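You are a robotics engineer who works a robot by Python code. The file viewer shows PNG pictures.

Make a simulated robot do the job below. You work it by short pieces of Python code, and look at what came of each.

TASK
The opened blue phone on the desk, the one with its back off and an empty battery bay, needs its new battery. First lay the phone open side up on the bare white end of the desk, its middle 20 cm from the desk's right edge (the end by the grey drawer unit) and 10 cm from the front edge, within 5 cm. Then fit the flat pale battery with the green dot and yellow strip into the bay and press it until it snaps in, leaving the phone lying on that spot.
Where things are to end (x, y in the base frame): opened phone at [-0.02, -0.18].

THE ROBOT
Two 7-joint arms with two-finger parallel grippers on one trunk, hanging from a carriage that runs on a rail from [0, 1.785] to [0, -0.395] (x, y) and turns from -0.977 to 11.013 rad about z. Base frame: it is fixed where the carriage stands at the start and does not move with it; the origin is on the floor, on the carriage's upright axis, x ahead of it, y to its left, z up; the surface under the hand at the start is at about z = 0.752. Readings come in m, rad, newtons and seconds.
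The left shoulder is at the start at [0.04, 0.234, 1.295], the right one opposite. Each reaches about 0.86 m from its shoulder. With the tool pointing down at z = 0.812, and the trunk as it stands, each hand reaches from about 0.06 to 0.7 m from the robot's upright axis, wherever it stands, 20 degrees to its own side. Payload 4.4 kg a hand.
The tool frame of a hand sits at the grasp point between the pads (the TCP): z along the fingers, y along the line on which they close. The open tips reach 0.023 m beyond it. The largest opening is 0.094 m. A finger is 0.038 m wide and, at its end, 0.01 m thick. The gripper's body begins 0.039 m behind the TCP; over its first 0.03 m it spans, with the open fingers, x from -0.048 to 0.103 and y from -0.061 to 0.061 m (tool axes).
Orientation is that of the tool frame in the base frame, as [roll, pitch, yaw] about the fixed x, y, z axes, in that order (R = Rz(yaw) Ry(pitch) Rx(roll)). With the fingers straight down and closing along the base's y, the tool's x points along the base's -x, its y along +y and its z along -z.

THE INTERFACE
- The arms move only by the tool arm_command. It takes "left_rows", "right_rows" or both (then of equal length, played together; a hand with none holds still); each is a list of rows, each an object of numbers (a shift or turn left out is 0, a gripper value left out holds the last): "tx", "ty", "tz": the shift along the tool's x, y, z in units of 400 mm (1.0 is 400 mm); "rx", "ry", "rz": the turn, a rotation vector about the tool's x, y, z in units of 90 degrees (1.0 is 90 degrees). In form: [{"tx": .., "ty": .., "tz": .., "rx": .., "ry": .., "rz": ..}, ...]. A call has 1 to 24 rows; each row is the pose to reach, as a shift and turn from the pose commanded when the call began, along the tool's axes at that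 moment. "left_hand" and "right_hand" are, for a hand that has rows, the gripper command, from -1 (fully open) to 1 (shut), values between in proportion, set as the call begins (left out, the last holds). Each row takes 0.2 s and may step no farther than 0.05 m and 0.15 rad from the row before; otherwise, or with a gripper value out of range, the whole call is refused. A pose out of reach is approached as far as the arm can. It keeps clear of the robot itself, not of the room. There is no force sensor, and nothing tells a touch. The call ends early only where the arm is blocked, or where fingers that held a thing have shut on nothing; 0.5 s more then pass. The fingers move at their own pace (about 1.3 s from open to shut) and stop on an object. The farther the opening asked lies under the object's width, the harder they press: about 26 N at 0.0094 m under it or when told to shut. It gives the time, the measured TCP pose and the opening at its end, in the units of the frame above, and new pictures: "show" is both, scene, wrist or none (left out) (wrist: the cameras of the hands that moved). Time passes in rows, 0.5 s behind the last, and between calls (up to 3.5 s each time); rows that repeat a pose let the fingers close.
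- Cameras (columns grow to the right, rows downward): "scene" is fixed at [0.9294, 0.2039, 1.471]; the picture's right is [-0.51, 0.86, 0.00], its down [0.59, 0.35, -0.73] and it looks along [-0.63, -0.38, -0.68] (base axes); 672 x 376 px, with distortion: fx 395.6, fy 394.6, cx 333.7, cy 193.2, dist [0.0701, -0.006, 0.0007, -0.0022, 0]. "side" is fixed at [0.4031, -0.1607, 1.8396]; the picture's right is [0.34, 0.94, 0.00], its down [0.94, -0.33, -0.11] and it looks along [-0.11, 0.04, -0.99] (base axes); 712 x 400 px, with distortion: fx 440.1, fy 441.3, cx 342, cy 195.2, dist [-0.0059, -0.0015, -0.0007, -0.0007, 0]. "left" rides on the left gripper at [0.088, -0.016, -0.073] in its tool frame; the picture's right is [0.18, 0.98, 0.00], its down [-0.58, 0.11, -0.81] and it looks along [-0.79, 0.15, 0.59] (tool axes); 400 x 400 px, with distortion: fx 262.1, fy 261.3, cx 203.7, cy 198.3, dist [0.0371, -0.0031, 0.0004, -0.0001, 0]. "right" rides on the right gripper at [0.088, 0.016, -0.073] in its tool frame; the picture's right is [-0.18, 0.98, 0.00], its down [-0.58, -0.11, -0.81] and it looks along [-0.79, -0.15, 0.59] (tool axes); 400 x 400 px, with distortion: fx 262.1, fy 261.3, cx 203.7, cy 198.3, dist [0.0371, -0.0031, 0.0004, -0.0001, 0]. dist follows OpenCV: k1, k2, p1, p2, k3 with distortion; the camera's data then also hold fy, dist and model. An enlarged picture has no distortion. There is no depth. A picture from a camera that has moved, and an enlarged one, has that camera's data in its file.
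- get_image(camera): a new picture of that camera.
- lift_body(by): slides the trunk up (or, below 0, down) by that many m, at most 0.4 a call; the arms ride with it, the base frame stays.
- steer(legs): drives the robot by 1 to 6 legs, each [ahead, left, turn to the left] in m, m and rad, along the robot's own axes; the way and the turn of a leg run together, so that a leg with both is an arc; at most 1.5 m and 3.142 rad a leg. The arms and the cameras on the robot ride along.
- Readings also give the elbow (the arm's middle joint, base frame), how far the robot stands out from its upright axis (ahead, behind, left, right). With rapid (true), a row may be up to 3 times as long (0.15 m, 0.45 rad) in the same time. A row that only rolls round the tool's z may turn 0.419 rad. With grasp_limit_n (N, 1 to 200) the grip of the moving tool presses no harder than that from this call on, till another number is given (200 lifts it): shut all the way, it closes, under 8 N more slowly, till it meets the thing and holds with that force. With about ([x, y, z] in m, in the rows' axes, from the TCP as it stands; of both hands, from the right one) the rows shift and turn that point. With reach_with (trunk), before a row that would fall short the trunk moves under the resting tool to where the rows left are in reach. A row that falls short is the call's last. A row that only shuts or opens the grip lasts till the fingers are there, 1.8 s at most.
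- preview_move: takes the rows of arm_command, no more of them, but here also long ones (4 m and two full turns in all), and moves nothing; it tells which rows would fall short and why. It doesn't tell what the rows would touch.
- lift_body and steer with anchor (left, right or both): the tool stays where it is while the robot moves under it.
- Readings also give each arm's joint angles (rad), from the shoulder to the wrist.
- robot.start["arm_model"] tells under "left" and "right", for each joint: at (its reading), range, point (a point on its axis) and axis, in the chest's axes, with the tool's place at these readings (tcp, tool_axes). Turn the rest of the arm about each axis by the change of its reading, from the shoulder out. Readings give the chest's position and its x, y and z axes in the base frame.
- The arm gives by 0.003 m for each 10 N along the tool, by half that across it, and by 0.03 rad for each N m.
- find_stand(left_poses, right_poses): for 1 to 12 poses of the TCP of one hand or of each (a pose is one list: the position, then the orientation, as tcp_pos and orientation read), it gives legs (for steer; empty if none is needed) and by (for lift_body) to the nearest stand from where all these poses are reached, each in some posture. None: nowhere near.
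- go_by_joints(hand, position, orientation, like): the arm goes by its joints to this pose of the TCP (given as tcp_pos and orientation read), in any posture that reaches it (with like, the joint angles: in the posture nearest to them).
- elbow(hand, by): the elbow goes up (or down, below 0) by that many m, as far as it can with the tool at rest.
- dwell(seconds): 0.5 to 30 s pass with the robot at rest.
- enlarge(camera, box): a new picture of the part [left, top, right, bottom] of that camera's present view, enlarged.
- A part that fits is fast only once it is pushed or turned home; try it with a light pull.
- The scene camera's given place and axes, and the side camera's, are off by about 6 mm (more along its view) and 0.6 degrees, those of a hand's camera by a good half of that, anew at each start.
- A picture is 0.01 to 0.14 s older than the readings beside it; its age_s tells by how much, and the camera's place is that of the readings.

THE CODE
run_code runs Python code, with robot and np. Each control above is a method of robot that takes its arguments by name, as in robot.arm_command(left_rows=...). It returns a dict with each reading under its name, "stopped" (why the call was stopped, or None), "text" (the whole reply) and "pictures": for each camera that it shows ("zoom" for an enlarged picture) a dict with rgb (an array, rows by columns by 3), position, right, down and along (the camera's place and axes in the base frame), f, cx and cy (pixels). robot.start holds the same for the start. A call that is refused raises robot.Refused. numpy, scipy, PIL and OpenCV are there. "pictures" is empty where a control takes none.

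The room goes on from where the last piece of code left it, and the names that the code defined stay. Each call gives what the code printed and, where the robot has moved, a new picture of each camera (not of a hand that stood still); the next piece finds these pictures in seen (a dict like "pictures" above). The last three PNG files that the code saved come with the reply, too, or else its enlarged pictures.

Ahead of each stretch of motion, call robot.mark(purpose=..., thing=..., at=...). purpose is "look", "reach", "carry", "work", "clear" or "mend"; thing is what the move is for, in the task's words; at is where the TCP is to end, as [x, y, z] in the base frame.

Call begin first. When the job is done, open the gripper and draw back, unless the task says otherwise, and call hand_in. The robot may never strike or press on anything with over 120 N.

Request:
begin()

```text
The code runs in /workdir/runs/start0.
time: 0.0
left_tcp_pos: [0.4168, 0.3305, 0.9581]
left_orientation: [3.141, -0.001, -3.141]
left_grip_width: 0.0938
left_joint angles: [0.62, 1.063, -0.92, 2.025, 1.105, -1.553, 0.82]
left_elbow: [0.1758, 0.5474, 1.1424]
right_tcp_pos: [0.3362, -0.5189, 0.9545]
right_orientation: [-3.14, 0.0, -3.141]
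right_grip_width: 0.094
right_joint angles: [-0.405, 1.227, 0.15, 1.95, 1.173, -1.443, 0.307]
right_elbow: [0.0193, -0.5883, 1.1709]
trunk travel left (down, up): [-0.512, 0.258]
robot x, y, heading: [-0.0007, 0.0013, -0.0]
stands out: [0.471, 0.094, 0.631, 0.664]
chest position: [0.0009, 0.0003, 1.2958]
chest axes: [[1.0, 0.0, 0.0], [0.0, 1.0, 0.0], [0.0, 0.0, 1.0]]
at 0 s; pictures: scene, right, left, side
```

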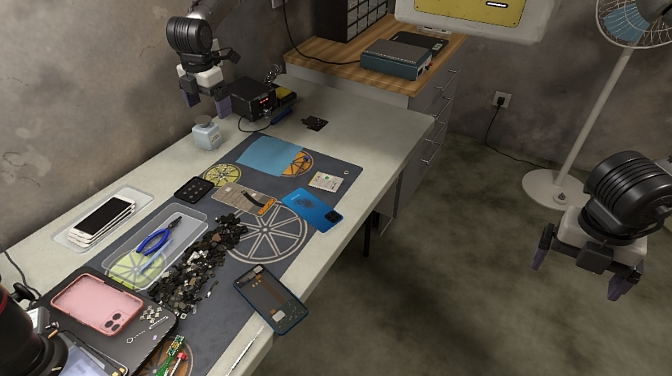

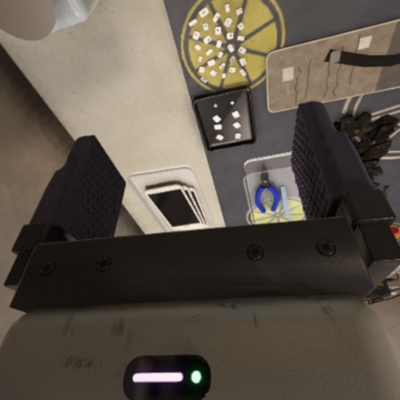

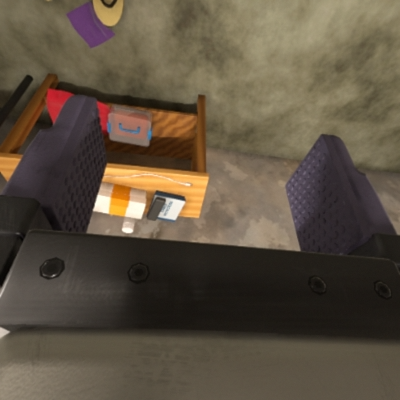

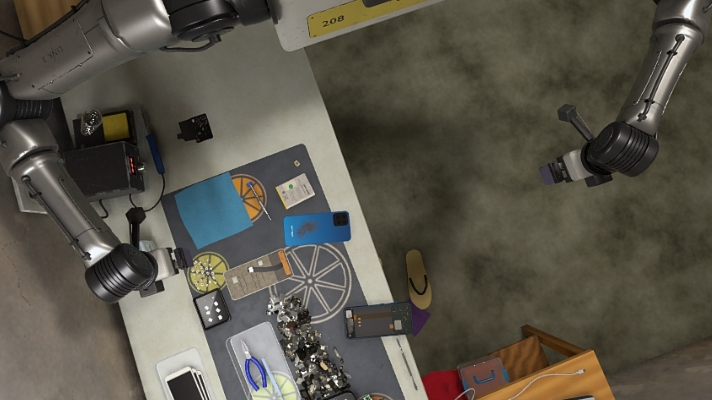

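```python
import pprint
print(robot.start.keys())
print(robot.start['text'])
pprint.pprint(robot.start['arm_model'])
for k,v in robot.start['pictures'].items():
    print(k,{a:(b if a!='rgb' else b.shape) for a,b in v.items()})
from PIL import Image
def sv(p,n): Image.fromarray(p['rgb']).save(n)
Z={}
Z['side_phone']=robot.enlarge(camera='side',box=[330,270,440,370])['pictures']['zoom']
Z['side_bat']=robot.enlarge(camera='side',box=[260,155,340,225])['pictures']['zoom']
Z['scene_phone']=robot.enlarge(camera='scene',box=[220,250,330,350])['pictures']['zoom']
for k,v in Z.items():
    print(k,{a:(b if a!='rgb' else b.shape) for a,b in v.items()})
```

```text
dict_keys(['stopped', 'text', 'time', 'left_tcp_pos', 'left_orientation', 'left_grip_width', 'left_joint angles', 'left_elbow', 'right_tcp_pos', 'right_orientation', 'right_grip_width', 'right_joint angles', 'right_elbow', 'trunk travel left (down, up)', 'robot x, y, heading', 'stands out', 'chest position', 'chest axes', 'pictures', 'arm_model'])
time: 0.0
left_tcp_pos: [0.4168, 0.3305, 0.9581]
left_orientation: [3.141, -0.001, -3.141]
left_grip_width: 0.0938
left_joint angles: [0.62, 1.063, -0.92, 2.025, 1.105, -1.553, 0.82]
left_elbow: [0.1758, 0.5474, 1.1424]
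right_tcp_pos: [0.3362, -0.5189, 0.9545]
right_orientation: [-3.14, 0.0, -3.141]
right_grip_width: 0.094
right_joint angles: [-0.405, 1.227, 0.15, 1.95, 1.173, -1.443, 0.307]
right_elbow: [0.0193, -0.5883, 1.1709]
trunk travel left (down, up): [-0.512, 0.258]
robot x, y, heading: [-0.0007, 0.0013, -0.0]
stands out: [0.471, 0.094, 0.631, 0.664]
chest position: [0.0009, 0.0003, 1.2958]
chest axes: [[1.0, 0.0, 0.0], [0.0, 1.0, 0.0], [0.0, 0.0, 1.0]]
{'left': {'at': [0.61994,
                 1.06203,
                 -0.91961,
                 2.02476,
                 1.10427,
                 -1.55299,
                 0.82048],
          'axis': [[0.0, -1.0, 0.0],
                   [0.8139, 0.0, 0.581],
                   [-0.283, -0.8734, 0.3964],
                   [-0.3399, -0.2952, -0.893],
                   [-0.6819, 0.7312, 0.0178],
                   [-0.7313, -0.682, 0.0],
                   [0.0001, 0.0, 1.0]],
          'point': [[0.04, 0.1614, 0.0],
                    [0.04, 0.2344, 0.0],
                    [0.0718, 0.3325, -0.0445],
                    [0.174, 0.5493, -0.1551],
                    [0.2653, 0.4924, -0.171],
                    [0.4162, 0.3305, -0.175],
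                    [0.4162, 0.3305, -0.23]],
          'range': [[-1.15192, 2.96706],
                    [-0.40143, 2.56563],
                    [-2.56563, 2.56563],
                    [0.03491, 2.51327],
                    [-2.86234, 2.86234],
                    [-2.00713, 2.00713],
                    [-3.00197, 3.00197]],
          'slides': [False, False, False, False, False, False, False],
          'tcp': [0.4162, 0.3305, -0.337],
          'tool_axes': [[-1.0, -0.0003, 0.0001],
                        [-0.0003, 1.0, 0.0],
                        [-0.0001, 0.0, -1.0]]},
 'right': {'at': [-0.40439,
                  1.22732,
                  0.1494,
                  1.94901,
                  1.17199,
                  -1.44339,
                  0.30753],
           'axis': [[0.0, -1.0, 0.0],
                    [-0.9194, 0.0, 0.3934],
                    [-0.1325, -0.9416, -0.3096],
                    [0.2294, -0.333, 0.9146],
                    [0.9451, 0.301, -0.1274],
                    [0.3036, -0.9528, 0.0014],
                    [0.0001, -0.0014, -1.0]],
           'point': [[0.04, -0.1614, 0.0],
                     [0.04, -0.2343, 0.0],
                     [0.0251, -0.3401, -0.0348],
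                     [0.0205, -0.5885, -0.1241],
                     [0.1263, -0.5851, -0.1493],
                     [0.3354, -0.5185, -0.1775],
                     [0.3354, -0.5186, -0.2325]],
           'range': [[-1.15192, 2.96706],
                     [-0.40143, 2.56563],
                     [-2.56563, 2.56563],
                     [0.03491, 2.51327],
                     [-2.86234, 2.86234],
                     [-2.00713, 2.00713],
                     [-3.00197, 3.00197]],
           'slides': [False, False, False, False, False, False, False],
           'tcp': [0.3355, -0.5187, -0.3395],
           'tool_axes': [[-1.0, -0.0009, -0.0001],
                         [-0.0009, 1.0, -0.0014],
                         [0.0001, -0.0014, -1.0]]}}
scene {'position': array([0.9294, 0.2039, 1.471 ]), 'right': array([-0.5136,  0.8581,  0.    ]), 'down': array([ 0.5854,  0.3504, -0.7311]), 'along': array([-0.6273, -0.3755, -0.6823]), 'f': 395.6, 'cx': 333.7, 'cy': 193.2, 'fy': 394.6, 'dist': array([ 0.0701, -0.006 ,  0.0007, -0.0022,  0.    ]), 'model': 'radial', 'age_s': 0.026, 'rgb': (376, 672, 3)}
right {'position': array([ 0.248, -0.501,  1.027]), 'right': array([ 0.184 ,  0.9829, -0.002 ]), 'down': array([ 0.5811, -0.1071,  0.8067]), 'along': array([ 0.7928, -0.1496, -0.5909]), 'f': 262.1, 'cx': 203.7, 'cy': 198.3, 'fy': 261.3, 'dist': array([ 0.0371, -0.0031,  0.0004, -0.0001,  0.    ]), 'model': 'radial', 'age_s': 0.049, 'rgb': (400, 400, 3)}
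left {'position': array([0.3286, 0.3135, 1.0304]), 'right': array([-1.854e-01,  9.826e-01,  2.000e-04]), 'down': array([0.5809, 0.1094, 0.8066]), 'along': array([ 0.7925,  0.1497, -0.5912]), 'f': 262.1, 'cx': 203.7, 'cy': 198.3, 'fy': 261.3, 'dist': array([ 0.0371, -0.0031,  0.0004, -0.0001,  0.    ]), 'model': 'radial', 'age_s': 0.042, 'rgb': (400, 400, 3)}
side {'position': array([ 0.4031, -0.1607,  1.8396]), 'right': array([0.3366, 0.9416, 0.    ]), 'down': array([ 0.9357, -0.3345, -0.1123]), 'along': array([-0.1057,  0.0378, -0.9937]), 'f': 440.1, 'cx': 342.0, 'cy': 195.2, 'fy': 441.3, 'dist': array([-0.0059, -0.0015, -0.0007, -0.0007,  0.    ]), 'model': 'radial', 'age_s': 0.036, 'rgb': (400, 712, 3)}
side_phone {'position': array([ 0.4031, -0.1607,  1.8396]), 'right': array([0.3366, 0.9416, 0.    ]), 'down': array([ 0.9357, -0.3345, -0.1123]), 'along': array([-0.1057,  0.0378, -0.9937]), 'f': 1746.8, 'cx': 184.7, 'cy': -296.3, 'age_s': 0.036, 'rgb': (398, 712, 3)}
side_bat {'position': array([ 0.4031, -0.1607,  1.8396]), 'right': array([0.3366, 0.9416, 0.    ]), 'down': array([ 0.9357, -0.3345, -0.1123]), 'along': array([-0.1057,  0.0378, -0.9937]), 'f': 2507.2, 'cx': 595.2, 'cy': 228.3, 'age_s': 0.036, 'rgb': (398, 712, 3)}
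scene_phone {'position': array([0.9294, 0.2039, 1.471 ]), 'right': array([-0.5136,  0.8581,  0.    ]), 'down': array([ 0.5854,  0.3504, -0.7311]), 'along': array([-0.6273, -0.3755, -0.6823]), 'f': 1509.2, 'cx': 557.6, 'cy': -215.3, 'age_s': 0.026, 'rgb': (378, 672, 3)}
at 0 s; pictures: 002_zoom.png, 003_zoom.png, 004_zoom.png
```

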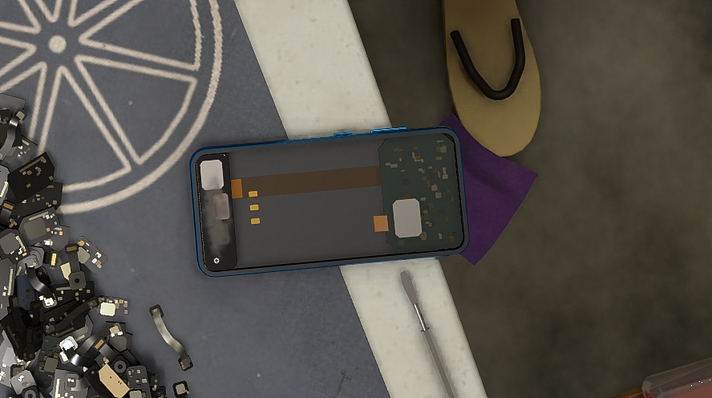

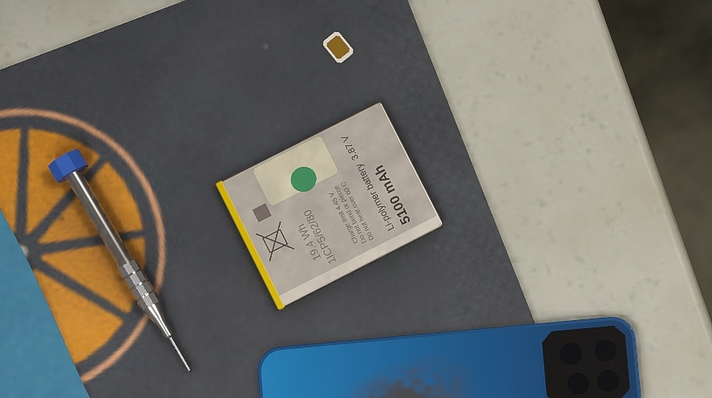

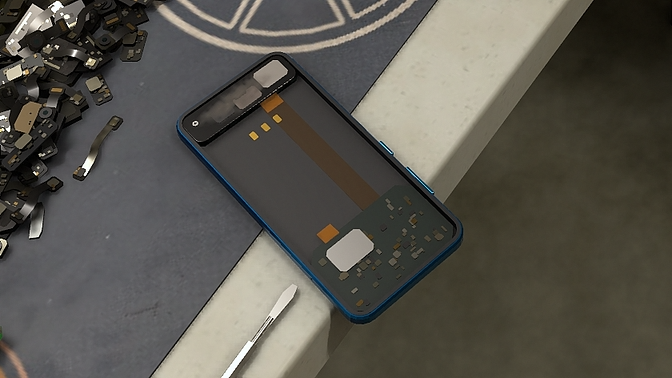

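```python
Z['scene_bat']=robot.enlarge(camera='scene',box=[295,160,355,200])['pictures']['zoom']
Z['scene_goal']=robot.enlarge(camera='scene',box=[270,60,470,200])['pictures']['zoom']
Z['side_goal']=robot.enlarge(camera='side',box=[130,0,400,200])['pictures']['zoom']
for k,v in Z.items():
    print(k,{a:(b if a!='rgb' else b.shape) for a,b in v.items() if a in('f','cx','cy','rgb')})
```

```text
side_phone {'f': 1746.8, 'cx': 184.7, 'cy': -296.3, 'rgb': (398, 712, 3)}
side_bat {'f': 2507.2, 'cx': 595.2, 'cy': 228.3, 'rgb': (398, 712, 3)}
scene_phone {'f': 1509.2, 'cx': 557.6, 'cy': -215.3, 'rgb': (378, 672, 3)}
scene_bat {'f': 3728.8, 'cx': 417.9, 'cy': 313.4, 'rgb': (378, 672, 3)}
scene_goal {'f': 1071.8, 'cx': 238.5, 'cy': 359.1, 'rgb': (378, 672, 3)}
side_goal {'f': 876.4, 'cx': 509.3, 'cy': 387.8, 'rgb': (398, 712, 3)}
at 0 s; pictures: 005_zoom.png, 006_zoom.png, 007_zoom.png
```

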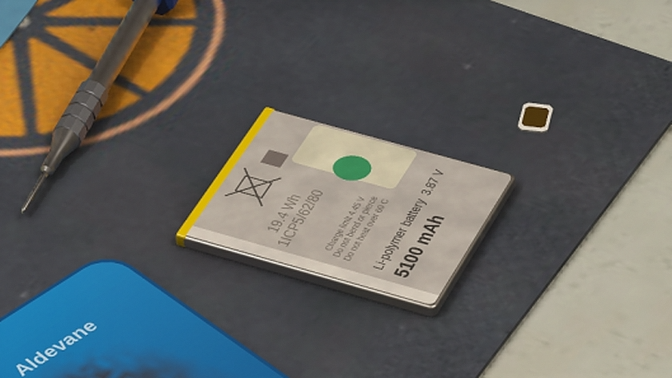

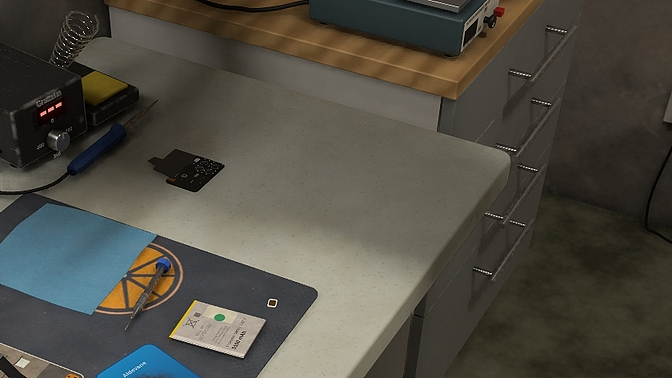

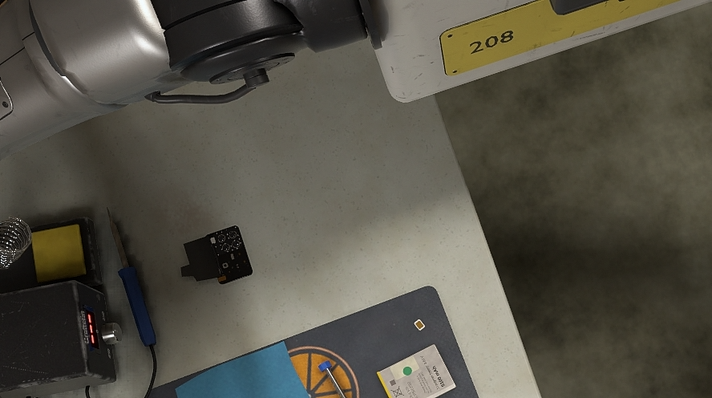

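```python
import cv2
from scipy.spatial.transform import Rotation as Rot
def ray(c,u,v):
    if 'dist' in c and c.get('dist') is not None:
        K=np.array([[c['f'],0,c['cx']],[0,c.get('fy',c['f']),c['cy']],[0,0,1]])
        x,y=cv2.undistortPoints(np.array([[[u,v]]],float),K,np.array(c['dist']))[0,0]
    else:
        x=(u-c['cx'])/c['f']; y=(v-c['cy'])/c.get('fy',c['f'])
    d=np.array(c['along'])+x*np.array(c['right'])+y*np.array(c['down'])
    return np.array(c['position']),d/np.linalg.norm(d)
def onz(c,u,v,z):
    p,d=ray(c,u,v); return p+d*(z-p[2])/d[2]
def tri(*obs):
    A=np.zeros((3,3));b=np.zeros(3);rs=[ray(*o) for o in obs]
    for p,d in rs:
        M=np.eye(3)-np.outer(d,d);A+=M;b+=M@p
    x=np.linalg.solve(A,b)
    return x,[round(float(np.linalg.norm(np.cross(x-p,d))),4) for p,d in rs]
def proj(c,P):
    q=np.array(P)-np.array(c['position']);z=q@c['along'];x=q@c['right']/z;y=q@c['down']/z
    if c.get('dist') is not None:
        k1,k2,p1,p2,k3=c['dist'];r2=x*x+y*y;s=1+k1*r2+k2*r2*r2
        x,y=x*s+2*p1*x*y+p2*(r2+2*x*x),y*s+p1*(r2+2*y*y)+2*p2*x*y
    return np.array([c['cx']+c['f']*x,c['cy']+c.get('fy',c['f'])*y])
np.set_printoptions(precision=4,suppress=True)
for n,a,b in [('gold1',(253,193),(277,118)),('gold2',(254,207),(265,127)),('gold3',(255,221),(253,135)),('screw',(216,260),(195,124)),('orange',(380,223),(328,234)),('chip',(407,218),(350,250))]:
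    print(n,tri((Z['side_phone'],*a),(Z['scene_phone'],*b)))
for n,a,b in [('dot',(303,179),(351,167)),('sim',(338,47),(535,117)),('c1',(217,183),(270,107)),('c2',(381,102),(514,175)),('c3',(443,224),(436,307)),('c4',(280,309),(177,236))]:
    print(n,tri((Z['side_bat'],*a),(Z['scene_bat'],*b)), onz(Z['side_bat'],*a,0.76), onz(Z['scene_bat'],*b,0.76))
print('front edge side',onz(Z['side_goal'],435,100,0.752),onz(Z['side_goal'],538,395,0.752),onz(Z['side_phone'],349,0,0.752),onz(Z['side_phone'],485,395,0.752))
print('scene edges',onz(Z['scene_goal'],510,152,0.752),onz(Z['scene_goal'],110,39,0.752),onz(Z['scene_goal'],345,372,0.752))
```

```text
gold1 (array([ 0.5849, -0.1833,  0.7525]), [0.003, 0.003])
gold2 (array([ 0.5929, -0.1855,  0.7521]), [0.003, 0.003])
gold3 (array([ 0.6008, -0.1877,  0.7527]), [0.0029, 0.0029])
screw (array([ 0.6137, -0.2176,  0.7571]), [0.0031, 0.0031])
orange (array([ 0.6276, -0.1162,  0.7496]), [0.0023, 0.0023])
chip (array([ 0.6299, -0.0998,  0.7514]), [0.0023, 0.0023])
dot (array([ 0.2269, -0.2351,  0.757 ]), [0.0037, 0.0037]) [ 0.2253 -0.2319  0.76  ] [ 0.232  -0.2363  0.76  ]
sim (array([ 0.1762, -0.2019,  0.754 ]), [0.0037, 0.0037]) [ 0.1754 -0.1986  0.76  ] [ 0.1847 -0.2014  0.76  ]
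c1 (array([ 0.2157, -0.2708,  0.7566]), [0.0034, 0.0034]) [ 0.2143 -0.2676  0.76  ] [ 0.2212 -0.2713  0.76  ]
c2 (array([ 0.2063, -0.192 ,  0.7579]), [0.0036, 0.0036]) [ 0.2047 -0.1889  0.76  ] [ 0.2107 -0.1937  0.76  ]
c3 (array([ 0.2656, -0.1838,  0.7564]), [0.0032, 0.0032]) [ 0.2643 -0.1811  0.76  ] [ 0.2709 -0.1844  0.76  ]
c4 (array([ 0.2771, -0.263 ,  0.7556]), [0.0037, 0.0037]) [ 0.2755 -0.2596  0.76  ] [ 0.2833 -0.2631  0.76  ]
front edge side [-0.0988 -0.0836  0.752 ] [ 0.308  -0.0887  0.752 ] [ 0.494  -0.0859  0.752 ] [ 0.7409 -0.0902  0.752 ]
scene edges [-0.2275 -0.0962  0.752 ] [-0.2183 -0.6996  0.752 ] [ 0.231  -0.0937  0.752 ]
at 0 s; pictures: none, as the robot has not moved
```

```python
def zoom(cam,box): return robot.enlarge(camera=cam,box=box)['pictures']['zoom']
def up(p,n,s=2,g=1.0):
    im=(255*(p['rgb']/255.)**g).astype(np.uint8)
    Image.fromarray(cv2.resize(im,None,fx=s,fy=s,interpolation=cv2.INTER_CUBIC)).save(n)
Z['sp2']=zoom('side',[338,296,422,344]); up(Z['sp2'],'a.png',2,0.65)
Z['cp2']=zoom('scene',[228,260,312,338]); up(Z['cp2'],'b.png',2,0.65)
Z['hand']=zoom('scene',[515,190,672,310]); up(Z['hand'],'c.png',2,0.65)
for k in('sp2','cp2','hand'): print(k,{a:(b if a!='rgb' else b.shape) for a,b in Z[k].items() if a in('f','cx','cy','rgb')})
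```

```text
sp2 {'f': 3644.1, 'cx': 40.3, 'cy': -833.3, 'rgb': (398, 712, 3)}
cp2 {'f': 1932.7, 'cx': 643.9, 'cy': -324.3, 'rgb': (378, 672, 3)}
hand {'f': 1264.2, 'cx': -414.3, 'cy': 10.2, 'rgb': (378, 672, 3)}
at 0 s; pictures: a.png, b.png, c.png
```

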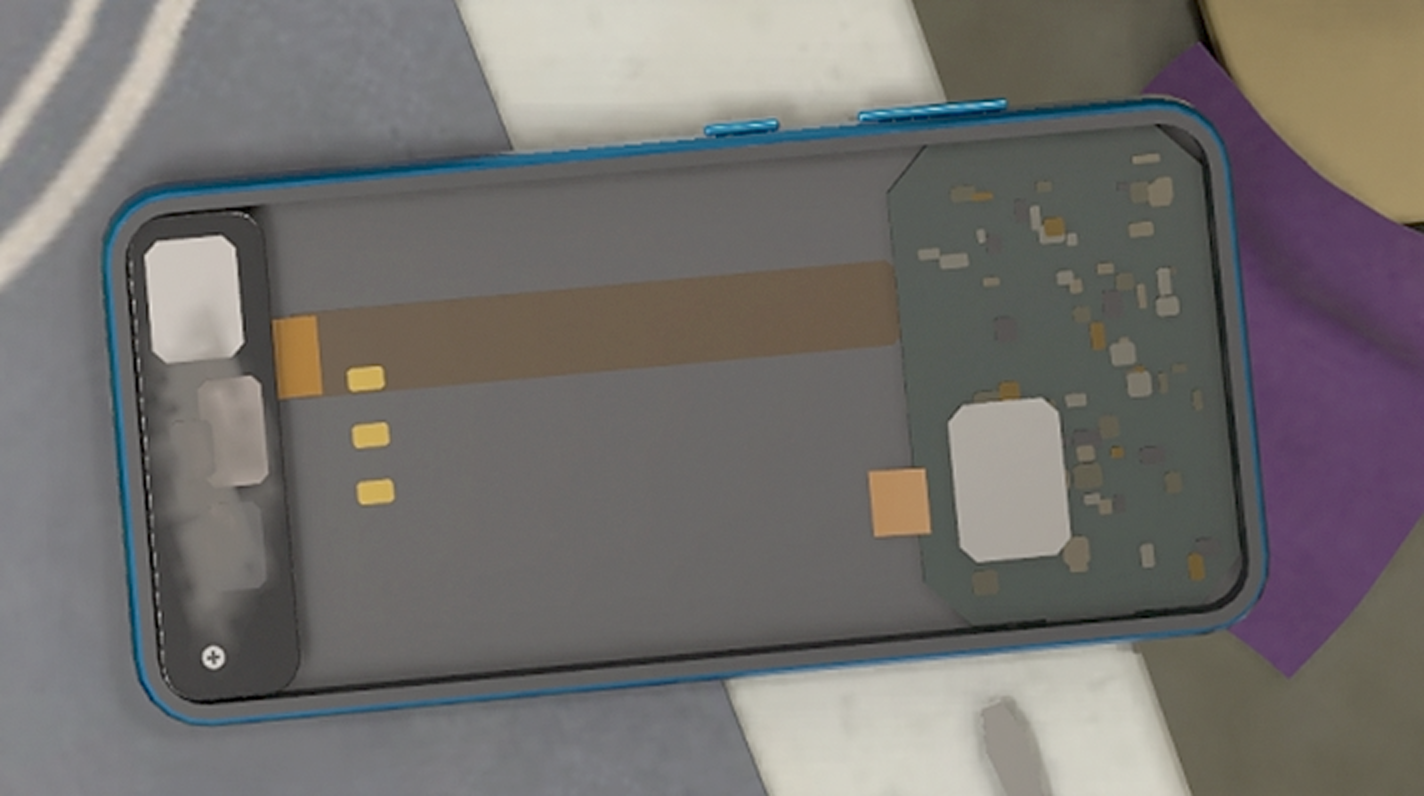

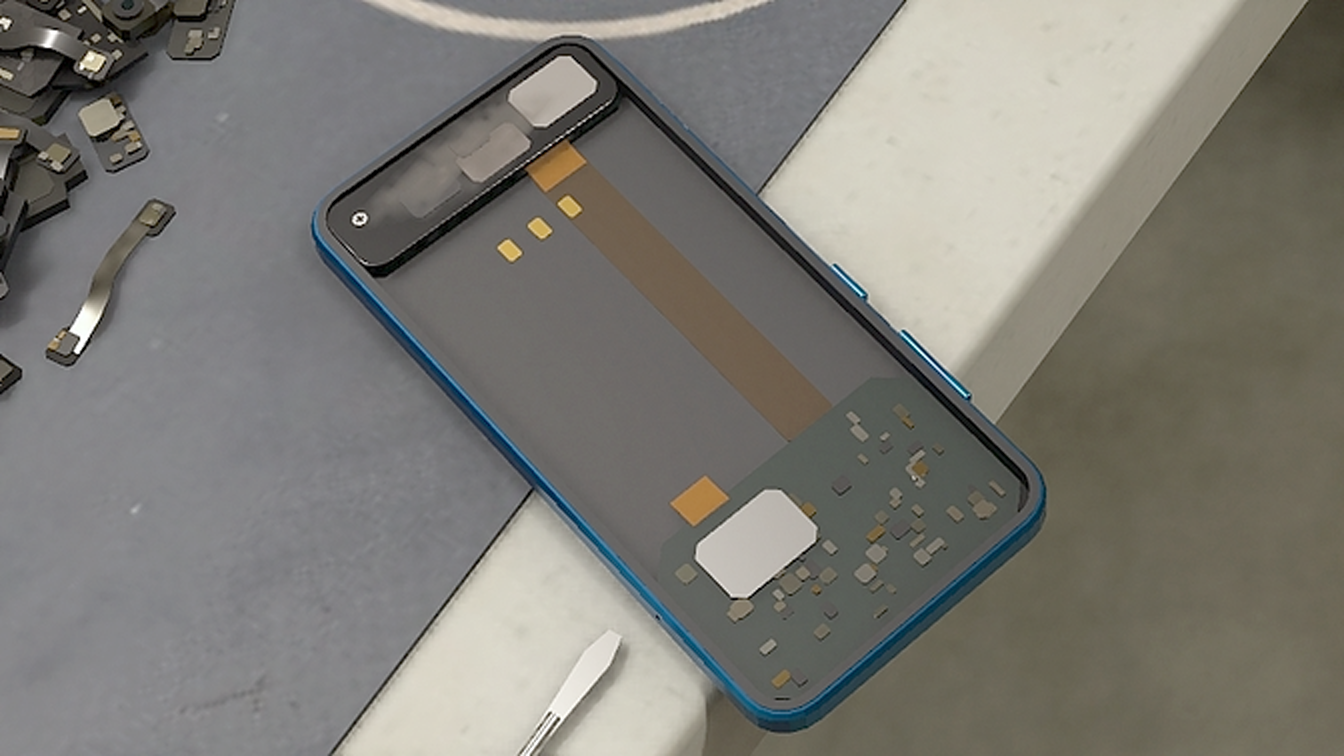

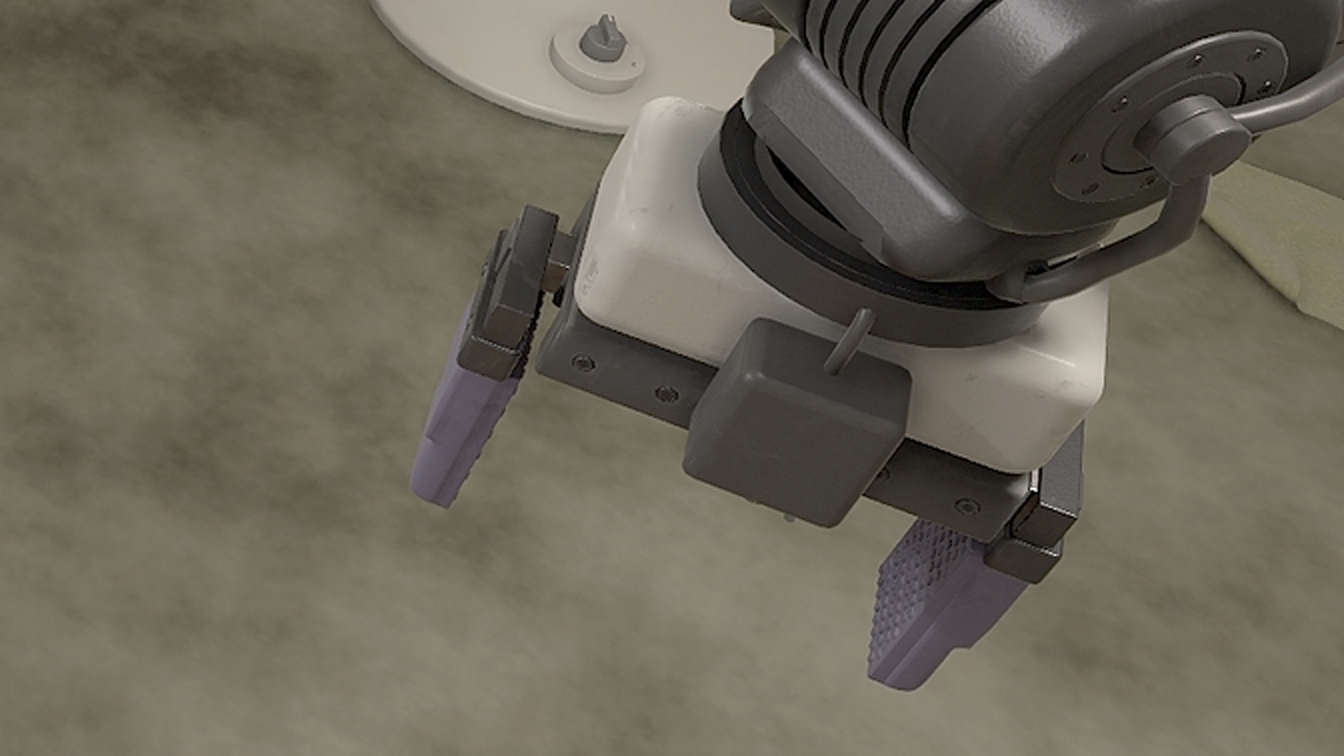

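```python
def h(u,v): return ((u+.5)/2-.5,(v+.5)/2-.5)
zt=0.759
S=lambda u,v,z=zt: onz(Z['sp2'],*h(u,v),z)
C=lambda u,v,z=zt: onz(Z['cp2'],*h(u,v),z)
a1,a2=S(200,186),S(1140,101); b1,b2=S(230,725),S(1200,633); e1=S(118,450); e2=S(1251,370)
ax=(a2-a1+b2-b1);ax/=np.linalg.norm(ax);print(np.degrees(np.arctan2(ax[1],ax[0])))
n=np.array([ax[1],-ax[0],0])
print('w',(b1-a1)@n,(b2-a2)@n,'len',(e2-e1)@ax)
ctr=ax*((e1+e2)@ax/2)+n*((a1+a2+b1+b2)@n/4);print('ctr',ctr)
for nm,p in dict(btn=(705,131),btn2=(1005,104),bay0=(281,450),bay1=(906,390),g=(371,435),g1=(366,378),g3=(376,492),ins1=(560,181),ins2=(600,663),o1=(320,355),o2=(872,503)).items():
    q=S(*p)-ctr;print(nm,round(q@ax,4),round(q@n,4))
a1,a2=C(625,63),C(1030,458); b1,b2=C(318,243),C(755,705); e1=C(430,122); e2=C(925,620)
ax2=(a2-a1+b2-b1);ax2/=np.linalg.norm(ax2);print(np.degrees(np.arctan2(ax2[1],ax2[0])))
n2=np.array([ax2[1],-ax2[0],0]);print(ax2*((e1+e2)@ax2/2)+n2*((a1+a2+b1+b2)@n2/4),(b1-a1)@n2,(e2-e1)@ax2)
def Rdown(deg):
    a=np.radians(deg);x=np.array([np.cos(a),np.sin(a),0]);z=np.array([0,0,-1.]);return np.c_[x,np.cross(z,x),z]
def eul(R): return Rot.from_matrix(R).as_euler('xyz').tolist()
for off in (0,180):
    print(off,robot.find_stand(right_poses=[[0.6,-0.155,0.777]+eul(Rdown(76+off)),[-0.02,-0.2,0.777]+eul(Rdown(90+off)),[0.24,-0.227,0.777]+eul(Rdown(97+off))]))
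# arm model
AM=robot.start['arm_model']['right']
def fk(q,AM=AM):
    T=np.eye(4);pts=[]
    for i in range(7):
        a=np.array(AM['axis'][i]);a=a/np.linalg.norm(a);p=np.array(AM['point'][i])
        pts.append((T@np.r_[p,1])[:3])
        R=Rot.from_rotvec(a*(q[i]-AM['at'][i])).as_matrix();M=np.eye(4);M[:3,:3]=R;M[:3,3]=p-R@p;T=T@M
    return (T@np.r_[AM['tcp'],1])[:3],T[:3,:3]@np.array(AM['tool_axes']).T,pts
chest=np.array(robot.start['chest position'])
def ik(q,P,R):
    q=np.array(q,float)
    def err(q):
        p,r,_=fk(q);return np.r_[P-chest-p,0.3*Rot.from_matrix(R@r.T).as_rotvec()]
    for it in range(30):
        e=err(q)
        if np.linalg.norm(e)<1e-5:break
        J=np.array([(e-err(q+1e-5*np.eye(7)[i]))/1e-5 for i in range(7)]).T
        q+=J.T@np.linalg.solve(J@J.T+1e-5*np.eye(6),e)
    return q
for off in (0,180):
    q=np.array(AM['at']);p0=np.array(robot.start['right_tcp_pos']);a0=180
    for P,a in [([0.6,-0.155,0.777],76+off),([-0.02,-0.2,0.777],90+off),([0.24,-0.227,0.777],97+off)]:
        P=np.array(P)
        for s in np.linspace(0,1,20): q=ik(q,p0+(P-p0)*s,Rdown(a0+(a-a0)*s))
        p0,a0=P,a;print(off,P,q,fk(q)[2][3]+chest)
```

```text
75.48663817135848
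w 0.07593161678175775 0.07544032446039832 len 0.16422689179796243
ctr [ 0.602  -0.1391  0.    ]
btn 0.0068 -0.0392
btn2 0.0506 -0.0391
bay0 -0.0587 0.0002
bay1 0.0321 -0.0001
g -0.0455 -0.0007
g1 -0.0455 -0.0088
g3 -0.0456 0.0074
ins1 -0.0148 -0.034
ins2 -0.0157 0.0341
o1 -0.0518 -0.0126
o2 0.0256 0.0153
75.20965958079283
[ 0.6074 -0.1406 -0.    ] 0.0766037131213067 0.1686746252697935
0 {'stopped': None, 'text': 'legs: [[0.0, 0.0, 0.262]]\nby: -0.1', 'legs': [[0.0, 0.0, 0.262]], 'by': -0.1, 'pictures': {}}
180 {'stopped': None, 'text': 'legs: [[0.0, 0.0, 0.262]]\nby: -0.1', 'legs': [[0.0, 0.0, 0.262]], 'by': -0.1, 'pictures': {}}
0 [ 0.6   -0.155  0.777] [ 0.6551  0.0302 -0.4094  0.8133  0.2705 -1.4249  2.0896] [ 0.2919 -0.2329  1.0161]
0 [-0.02  -0.2    0.777] [-0.958   0.5674 -0.5737  2.2414 -0.1997 -1.1935  2.4111] [-0.2098 -0.4209  1.0874]
0 [ 0.24  -0.227  0.777] [-0.2885  0.5397 -0.4819  2.0866  0.3096 -1.5585  2.0912] [-0.0261 -0.414   0.9728]
180 [ 0.6   -0.155  0.777] [ 0.7798  0.1869 -0.9331  0.8132  0.7278 -1.315  -0.8477] [ 0.3162 -0.2789  1.0439]
180 [-0.02  -0.2    0.777] [-0.3704  0.8904 -1.3321  2.2415 -0.1876 -1.3138 -0.1038] [-0.046  -0.506   1.0515]
180 [ 0.24  -0.227  0.777] [ 0.1567  0.8725 -1.1294  2.0864  0.4965 -1.345  -0.5585] [ 0.095  -0.5027  1.0386]
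at 0 s; pictures: scene, side
```

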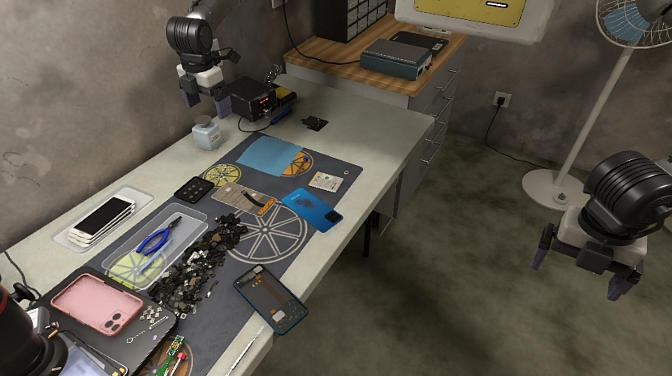

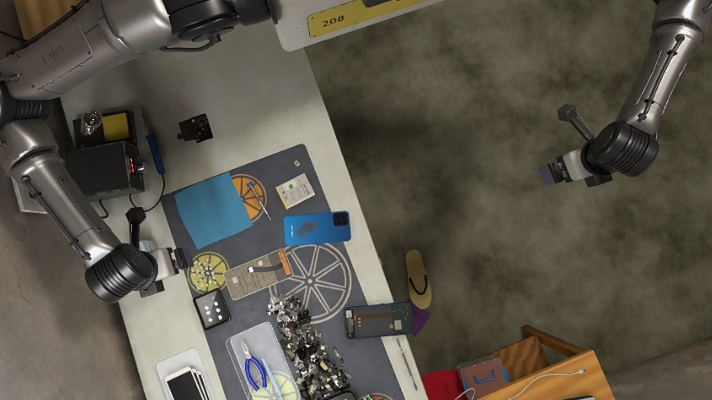

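```python
from scipy.spatial.transform import Slerp
from scipy.interpolate import BSpline
CMD=[np.array([0.3358,-0.5188,0.955]),Rdown(180)]
LOG=[]
def rows_of(poses,base=None):
    p0,R0=base or CMD;out=[]
    for p,R in poses:
        t=R0.T@(np.array(p)-p0)/0.4;r=Rot.from_matrix(R0.T@R).as_rotvec()/(np.pi/2)
        out.append(dict(zip(('tx','ty','tz','rx','ry','rz'),map(float,np.r_[t,r]))))
    return out
def path(ctrl,R1=None,step=0.04,astep=0.12,n=None,rspan=(0,1)):
    p0,R0=CMD;R1=R0 if R1 is None else R1
    c=np.array([p0]+[np.array(x,float) for x in ctrl]);k=min(2,len(c)-1)
    t=np.r_[[0]*k,np.linspace(0,1,len(c)-k+1),[1]*k]
    P=BSpline(t,c,k)(np.linspace(0,1,600));L=np.r_[0,np.cumsum(np.linalg.norm(np.diff(P,axis=0),axis=1))]
    ang=np.linalg.norm(Rot.from_matrix(R0.T@R1).as_rotvec())/(rspan[1]-rspan[0])
    if n is None: n=int(min(24,max(2,np.ceil(1.25*max(L[-1]/step,ang/astep)))))
    tt=np.linspace(0,1,1001);v=np.clip(np.minimum(tt,1-tt)/0.2,0.08,1);s=np.r_[0,np.cumsum(v[1:])];s/=s[-1]
    ss=np.interp(np.arange(1,n+1)/n,tt,s);sl=Slerp([0,1],Rot.from_matrix([R0,R1]))
    return [(np.array([np.interp(x*L[-1],L,P[:,j]) for j in range(3)]),sl(float(np.clip((x-rspan[0])/(rspan[1]-rspan[0]),0,1))).as_matrix()) for x in ss]
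def go(poses,hand=None,**kw):
    global CMD
    if hand is not None: kw['right_hand']=float(hand)
    r=robot.arm_command(right_rows=rows_of(poses),**kw)
    CMD=[np.array(poses[-1][0]),poses[-1][1]]
    Rm=Rot.from_euler('xyz',r['right_orientation']).as_matrix()
    print('stopped',r['stopped'],'t',r['time'],'cmd',CMD[0],'meas',r['right_tcp_pos'],'rot err',Rot.from_matrix(Rm@CMD[1].T).as_rotvec(),'w',r['right_grip_width'])
    print('  q',r['right_joint angles'],'elbow',r['right_elbow'],'chest',r.get('chest position'))
    if r['stopped']: print(r['text'])
    LOG.append((CMD[0].copy(),CMD[1].copy(),r));return r
def gw(w): return 1-2*w/0.094
pv=robot.preview_move(right_rows=rows_of([([0.6,-0.16,0.83],Rdown(255.4)),([0.6,-0.16,0.777],Rdown(255.4)),([0.6,-0.16,0.85],Rdown(255.4)),([0.3,-0.18,0.85],Rdown(262)),([-0.02,-0.2,0.84],Rdown(270)),([-0.02,-0.2,0.775],Rdown(270)),([-0.02,-0.2,0.84],Rdown(270)),([0.24,-0.227,0.83],Rdown(277)),([0.24,-0.227,0.777],Rdown(277))]))
print(pv['text'])
Z['rf']=zoom('right',[0,90,200,290]);up(Z['rf'],'a.png',2,0.55)
Z['rf2']=zoom('right',[220,80,400,260]);up(Z['rf2'],'b.png',2,0.55)
Z['rh']=zoom('scene',[165,55,245,125]);up(Z['rh'],'c.png',2,0.55)
for k in('rf','rf2','rh'):
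  for sy in(-1,1):
    print(k,[ (2*proj(Z[k],np.array(robot.start['right_tcp_pos'])+CMD[1]@np.array([x,sy*0.047,0.023]))+.5).round(0) for x in(-0.019,-0.01,0,0.01,0.019)])
```

```text
every row is in reach
rf [array([498., 379.]), array([471., 338.]), array([438., 288.]), array([400., 231.]), array([362., 174.])]
rf [array([1175.,  296.]), array([1182.,  247.]), array([1191.,  184.]), array([1201.,  114.]), array([1212.,   41.])]
rf2 [array([-404.,  465.]), array([-434.,  420.]), array([-471.,  364.]), array([-513.,  301.]), array([-556.,  237.])]
rf2 [array([348., 373.]), array([356., 318.]), array([366., 249.]), array([377., 170.]), array([388.,  89.])]
rh [array([504., 594.]), array([532., 577.]), array([563., 558.]), array([593., 539.]), array([620., 523.])]
rh [array([801., 706.]), array([829., 687.]), array([859., 667.]), array([888., 647.]), array([914., 629.])]
at 0 s; pictures: scene, side, a.png, b.png, c.png
```

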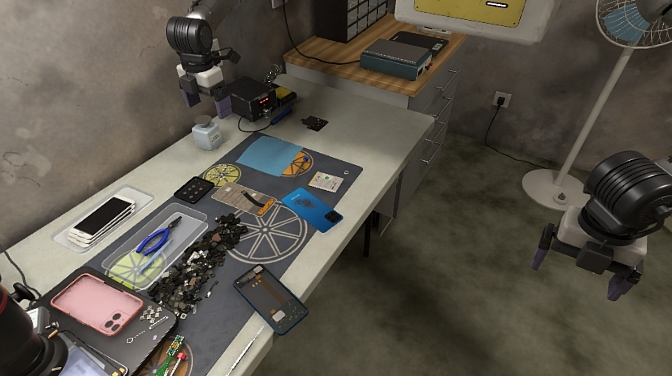

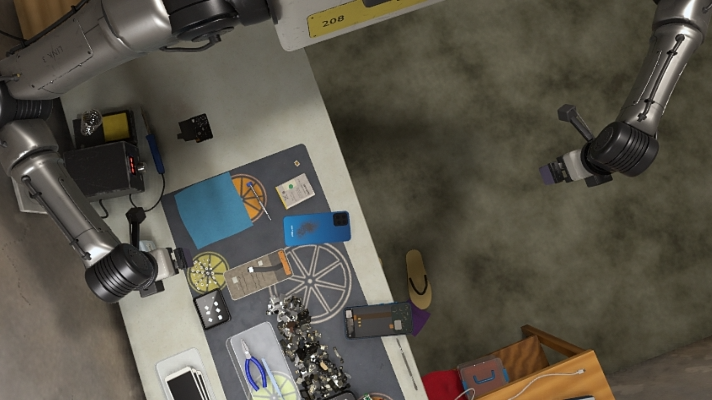

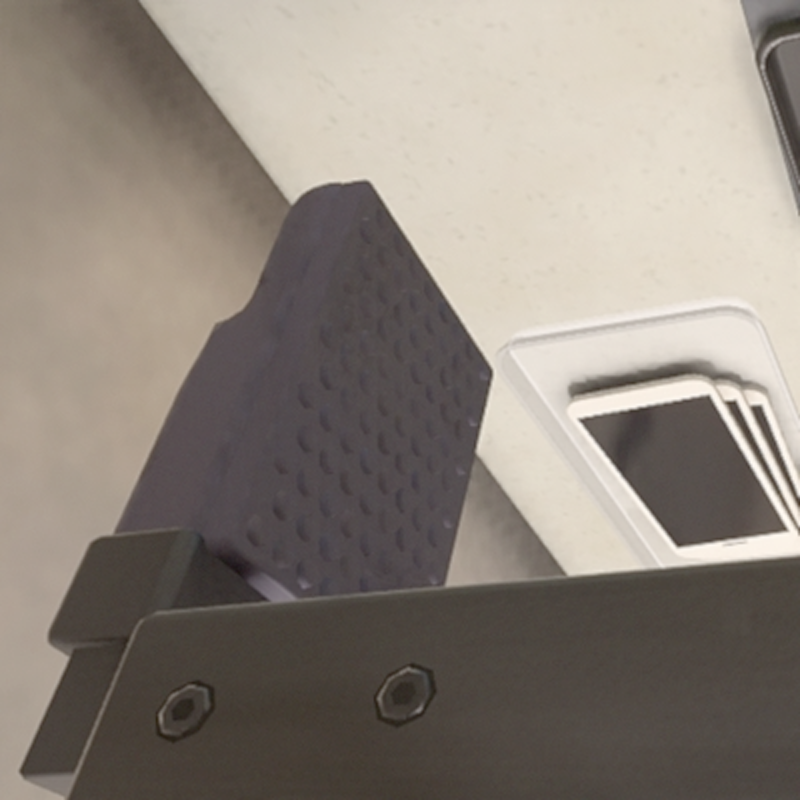

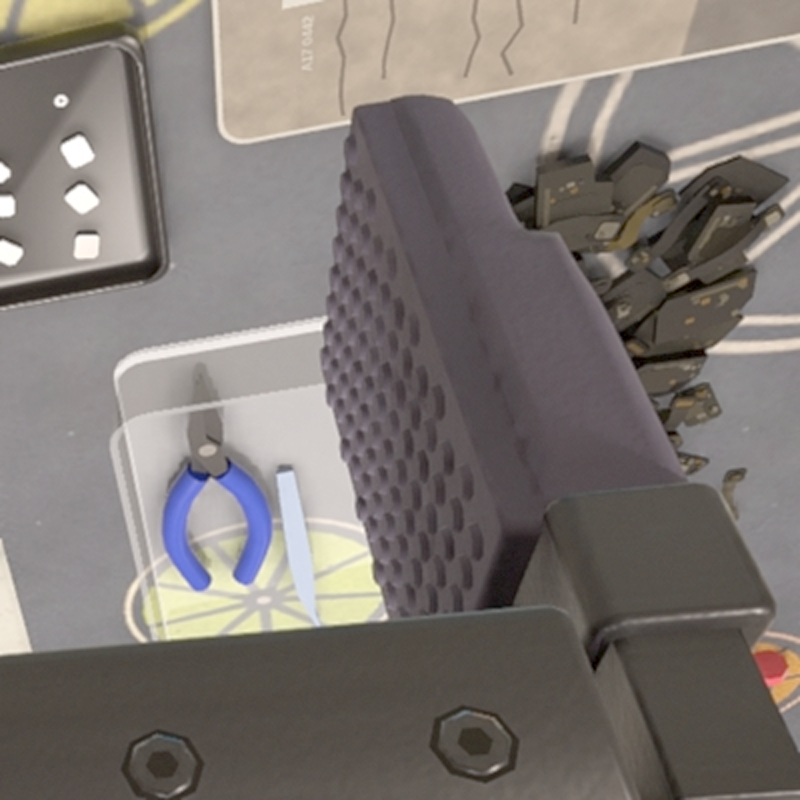

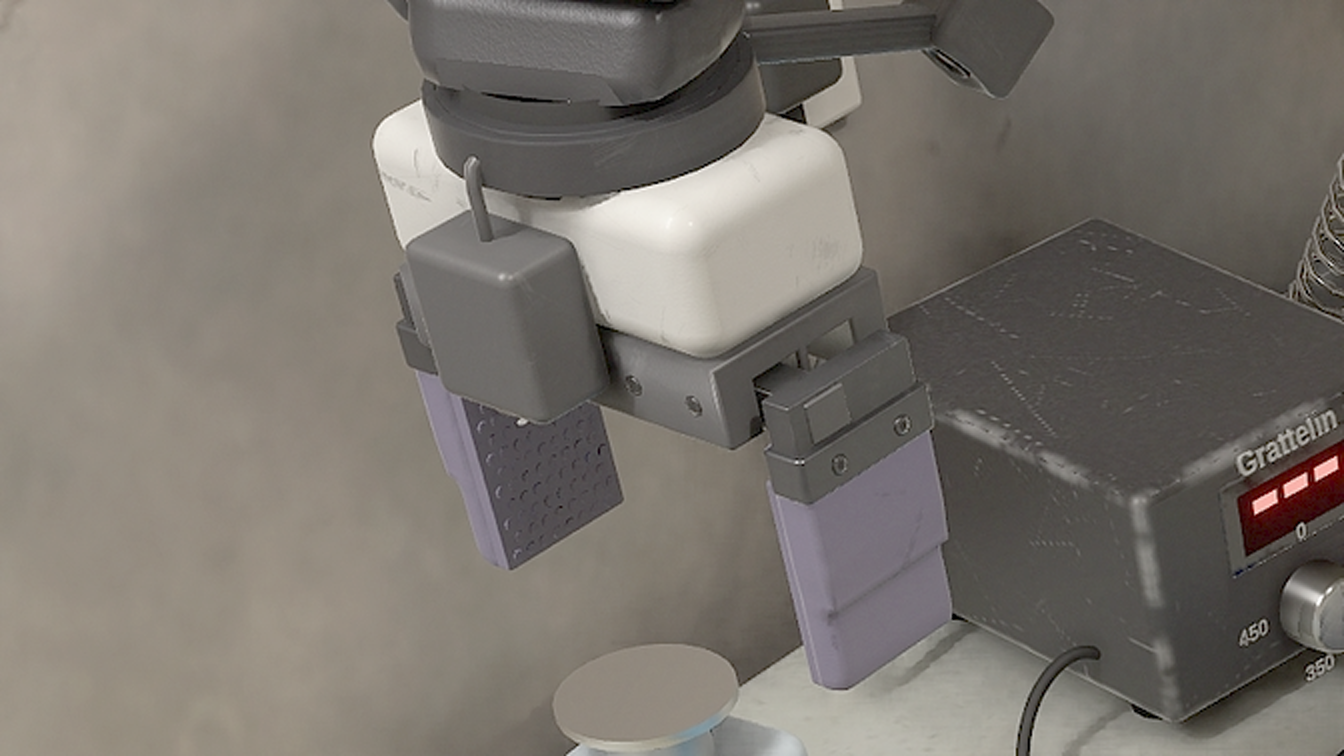

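```python
W0=robot.start['pictures']['right']
Rp=Rdown(255.4)
G=np.array([0.604,-0.140,0])-0.018*ax
robot.mark(purpose='reach',thing='opened blue phone',at=[float(G[0]),float(G[1]),0.778])
r=go(path([[G[0],G[1],0.93],[G[0],G[1],0.83]],Rp,rspan=(0,0.9)))
def wshot(name,box=[0,0,400,400],g=0.7,s=2,fn=None):
    p=zoom('right',box);p['cmd']=(CMD[0].copy(),CMD[1].copy());Z[name]=p
    if fn: up(p,fn,s,g)
    return p
wshot('w1',[60,20,320,280],fn='a.png',s=3)
```

```text
stopped None t 3.7 cmd [ 0.5995 -0.1574  0.83  ] meas [0.5981, -0.1576, 0.829] rot err [-0.0015  0.002   0.0006] w 0.094
  q [0.796, 0.267, -0.929, 1.026, 0.757, -1.463, -0.759] elbow [0.3167, -0.3074, 1.0513] chest [0.0009, 0.0003, 1.2958]
at 4 s; pictures: scene, right, side, a.png
```

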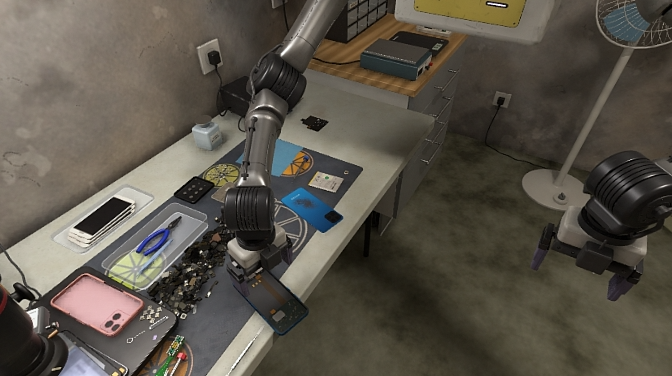

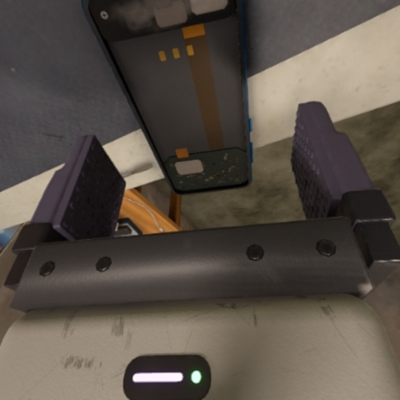

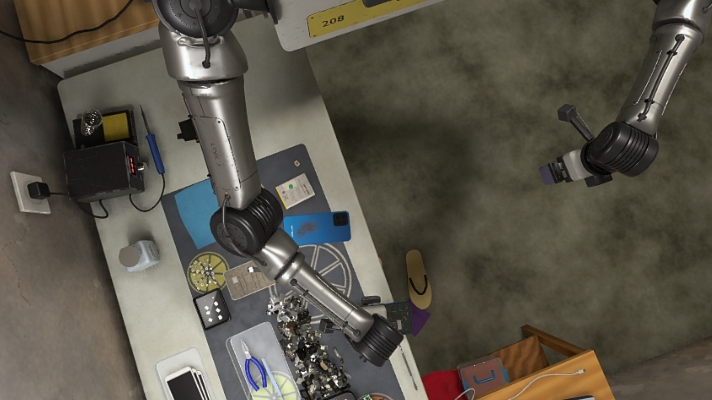

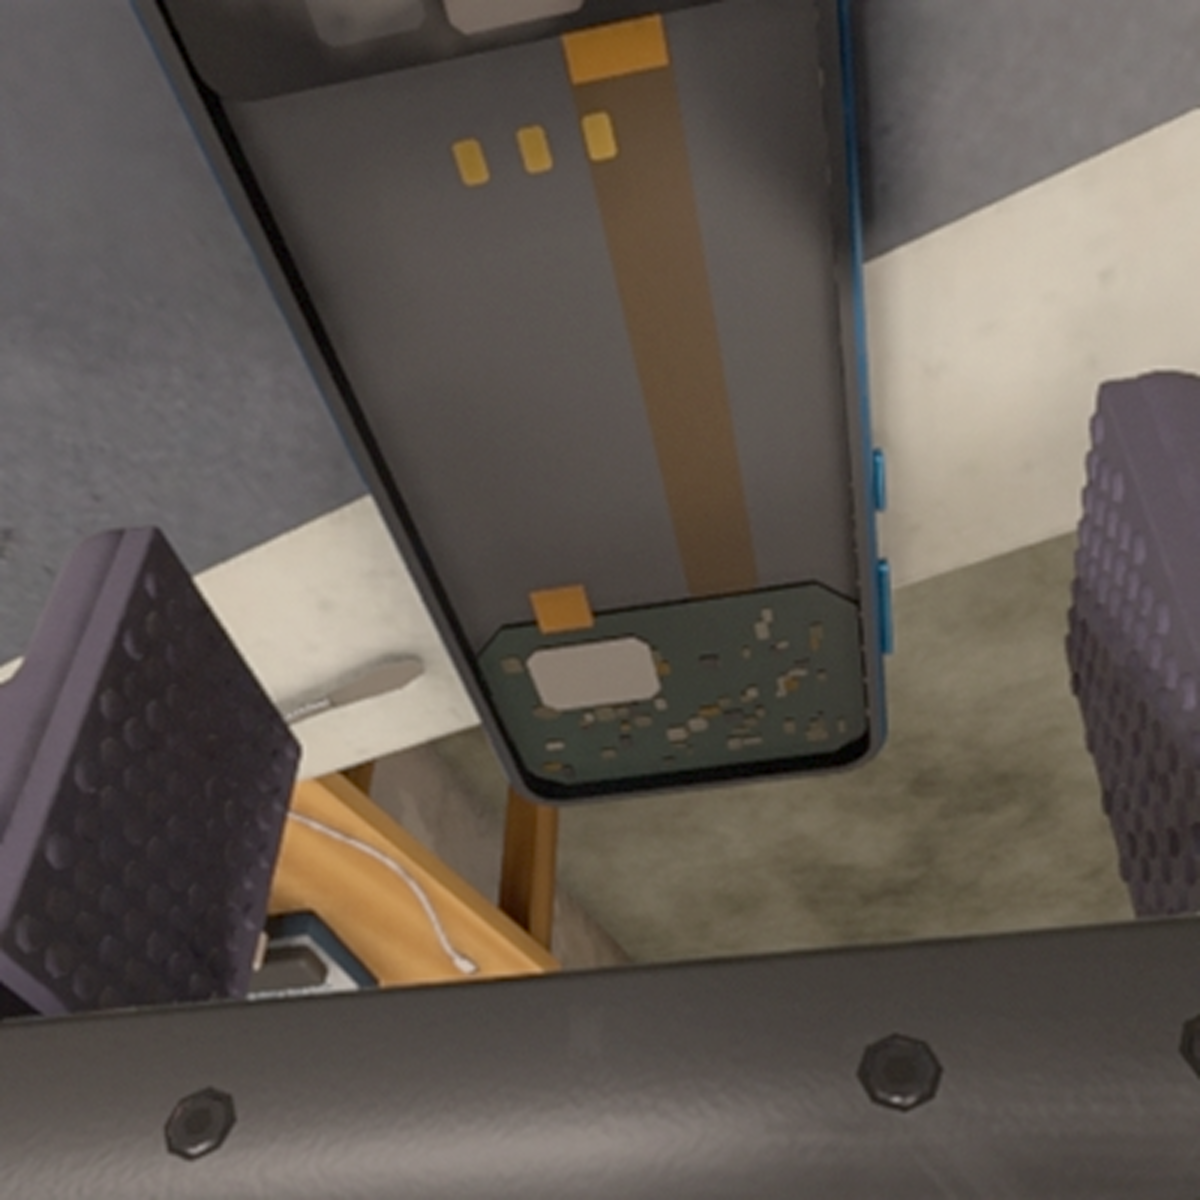

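```python
def hs(u,v,s): return ((u+.5)/s-.5,(v+.5)/s-.5)
for nm,a,b,c in [('g1',(366,378),(569,206),(599,136)),('g2',(371,435),(540,228),(535,149)),('g3',(376,492),(510,250),(471,162)),('or',(900,502),(699,500),(562,609)),('chip',(1009,480),(757,543),(594,674)),('desk/mat?',None,None,None)][:-1]:
    print(nm,tri((Z['sp2'],*h(*a)),(Z['cp2'],*h(*b)),(Z['w1'],*hs(*c,3))),onz(Z['w1'],*hs(*c,3),0.757))
Z['rh1']=zoom('scene',[215,245,305,320]);up(Z['rh1'],'a.png',2,0.55)
Z['sh1']=zoom('side',[335,285,425,365]);up(Z['sh1'],'b.png',2,0.55)
wshot('w1f',fn='c.png',s=3,g=0.55)
for k in('rh1','sh1'):
  for sy in(-1,1):
    print(k,[ (2*proj(Z[k],np.array(r['right_tcp_pos'])+CMD[1]@np.array([x,sy*0.047,0.023]))+.5).round(0) for x in(-0.019,0.019)])
```

```text
g1 (array([ 0.5893, -0.1821,  0.7589]), [0.0071, 0.0007, 0.0065]) [ 0.5963 -0.1816  0.757 ]
g2 (array([ 0.5968, -0.184 ,  0.7591]), [0.0068, 0.0008, 0.006]) [ 0.6036 -0.1834  0.757 ]
g3 (array([ 0.6043, -0.186 ,  0.7594]), [0.0066, 0.0011, 0.0056]) [ 0.611  -0.1853  0.757 ]
or (array([ 0.6309, -0.1163,  0.7551]), [0.0059, 0.0001, 0.0059]) [ 0.6359 -0.1191  0.757 ]
chip (array([ 0.6331, -0.1003,  0.7552]), [0.0057, 0.0005, 0.0062]) [ 0.6383 -0.1034  0.757 ]
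rh1 [array([571., 514.]), array([456., 393.])]
rh1 [array([951., 231.]), array([834., 124.])]
sh1 [array([734., 604.]), array([569., 619.])]
sh1 [array([694., 187.]), array([530., 201.])]
at 4 s; pictures: a.png, b.png, c.png
```

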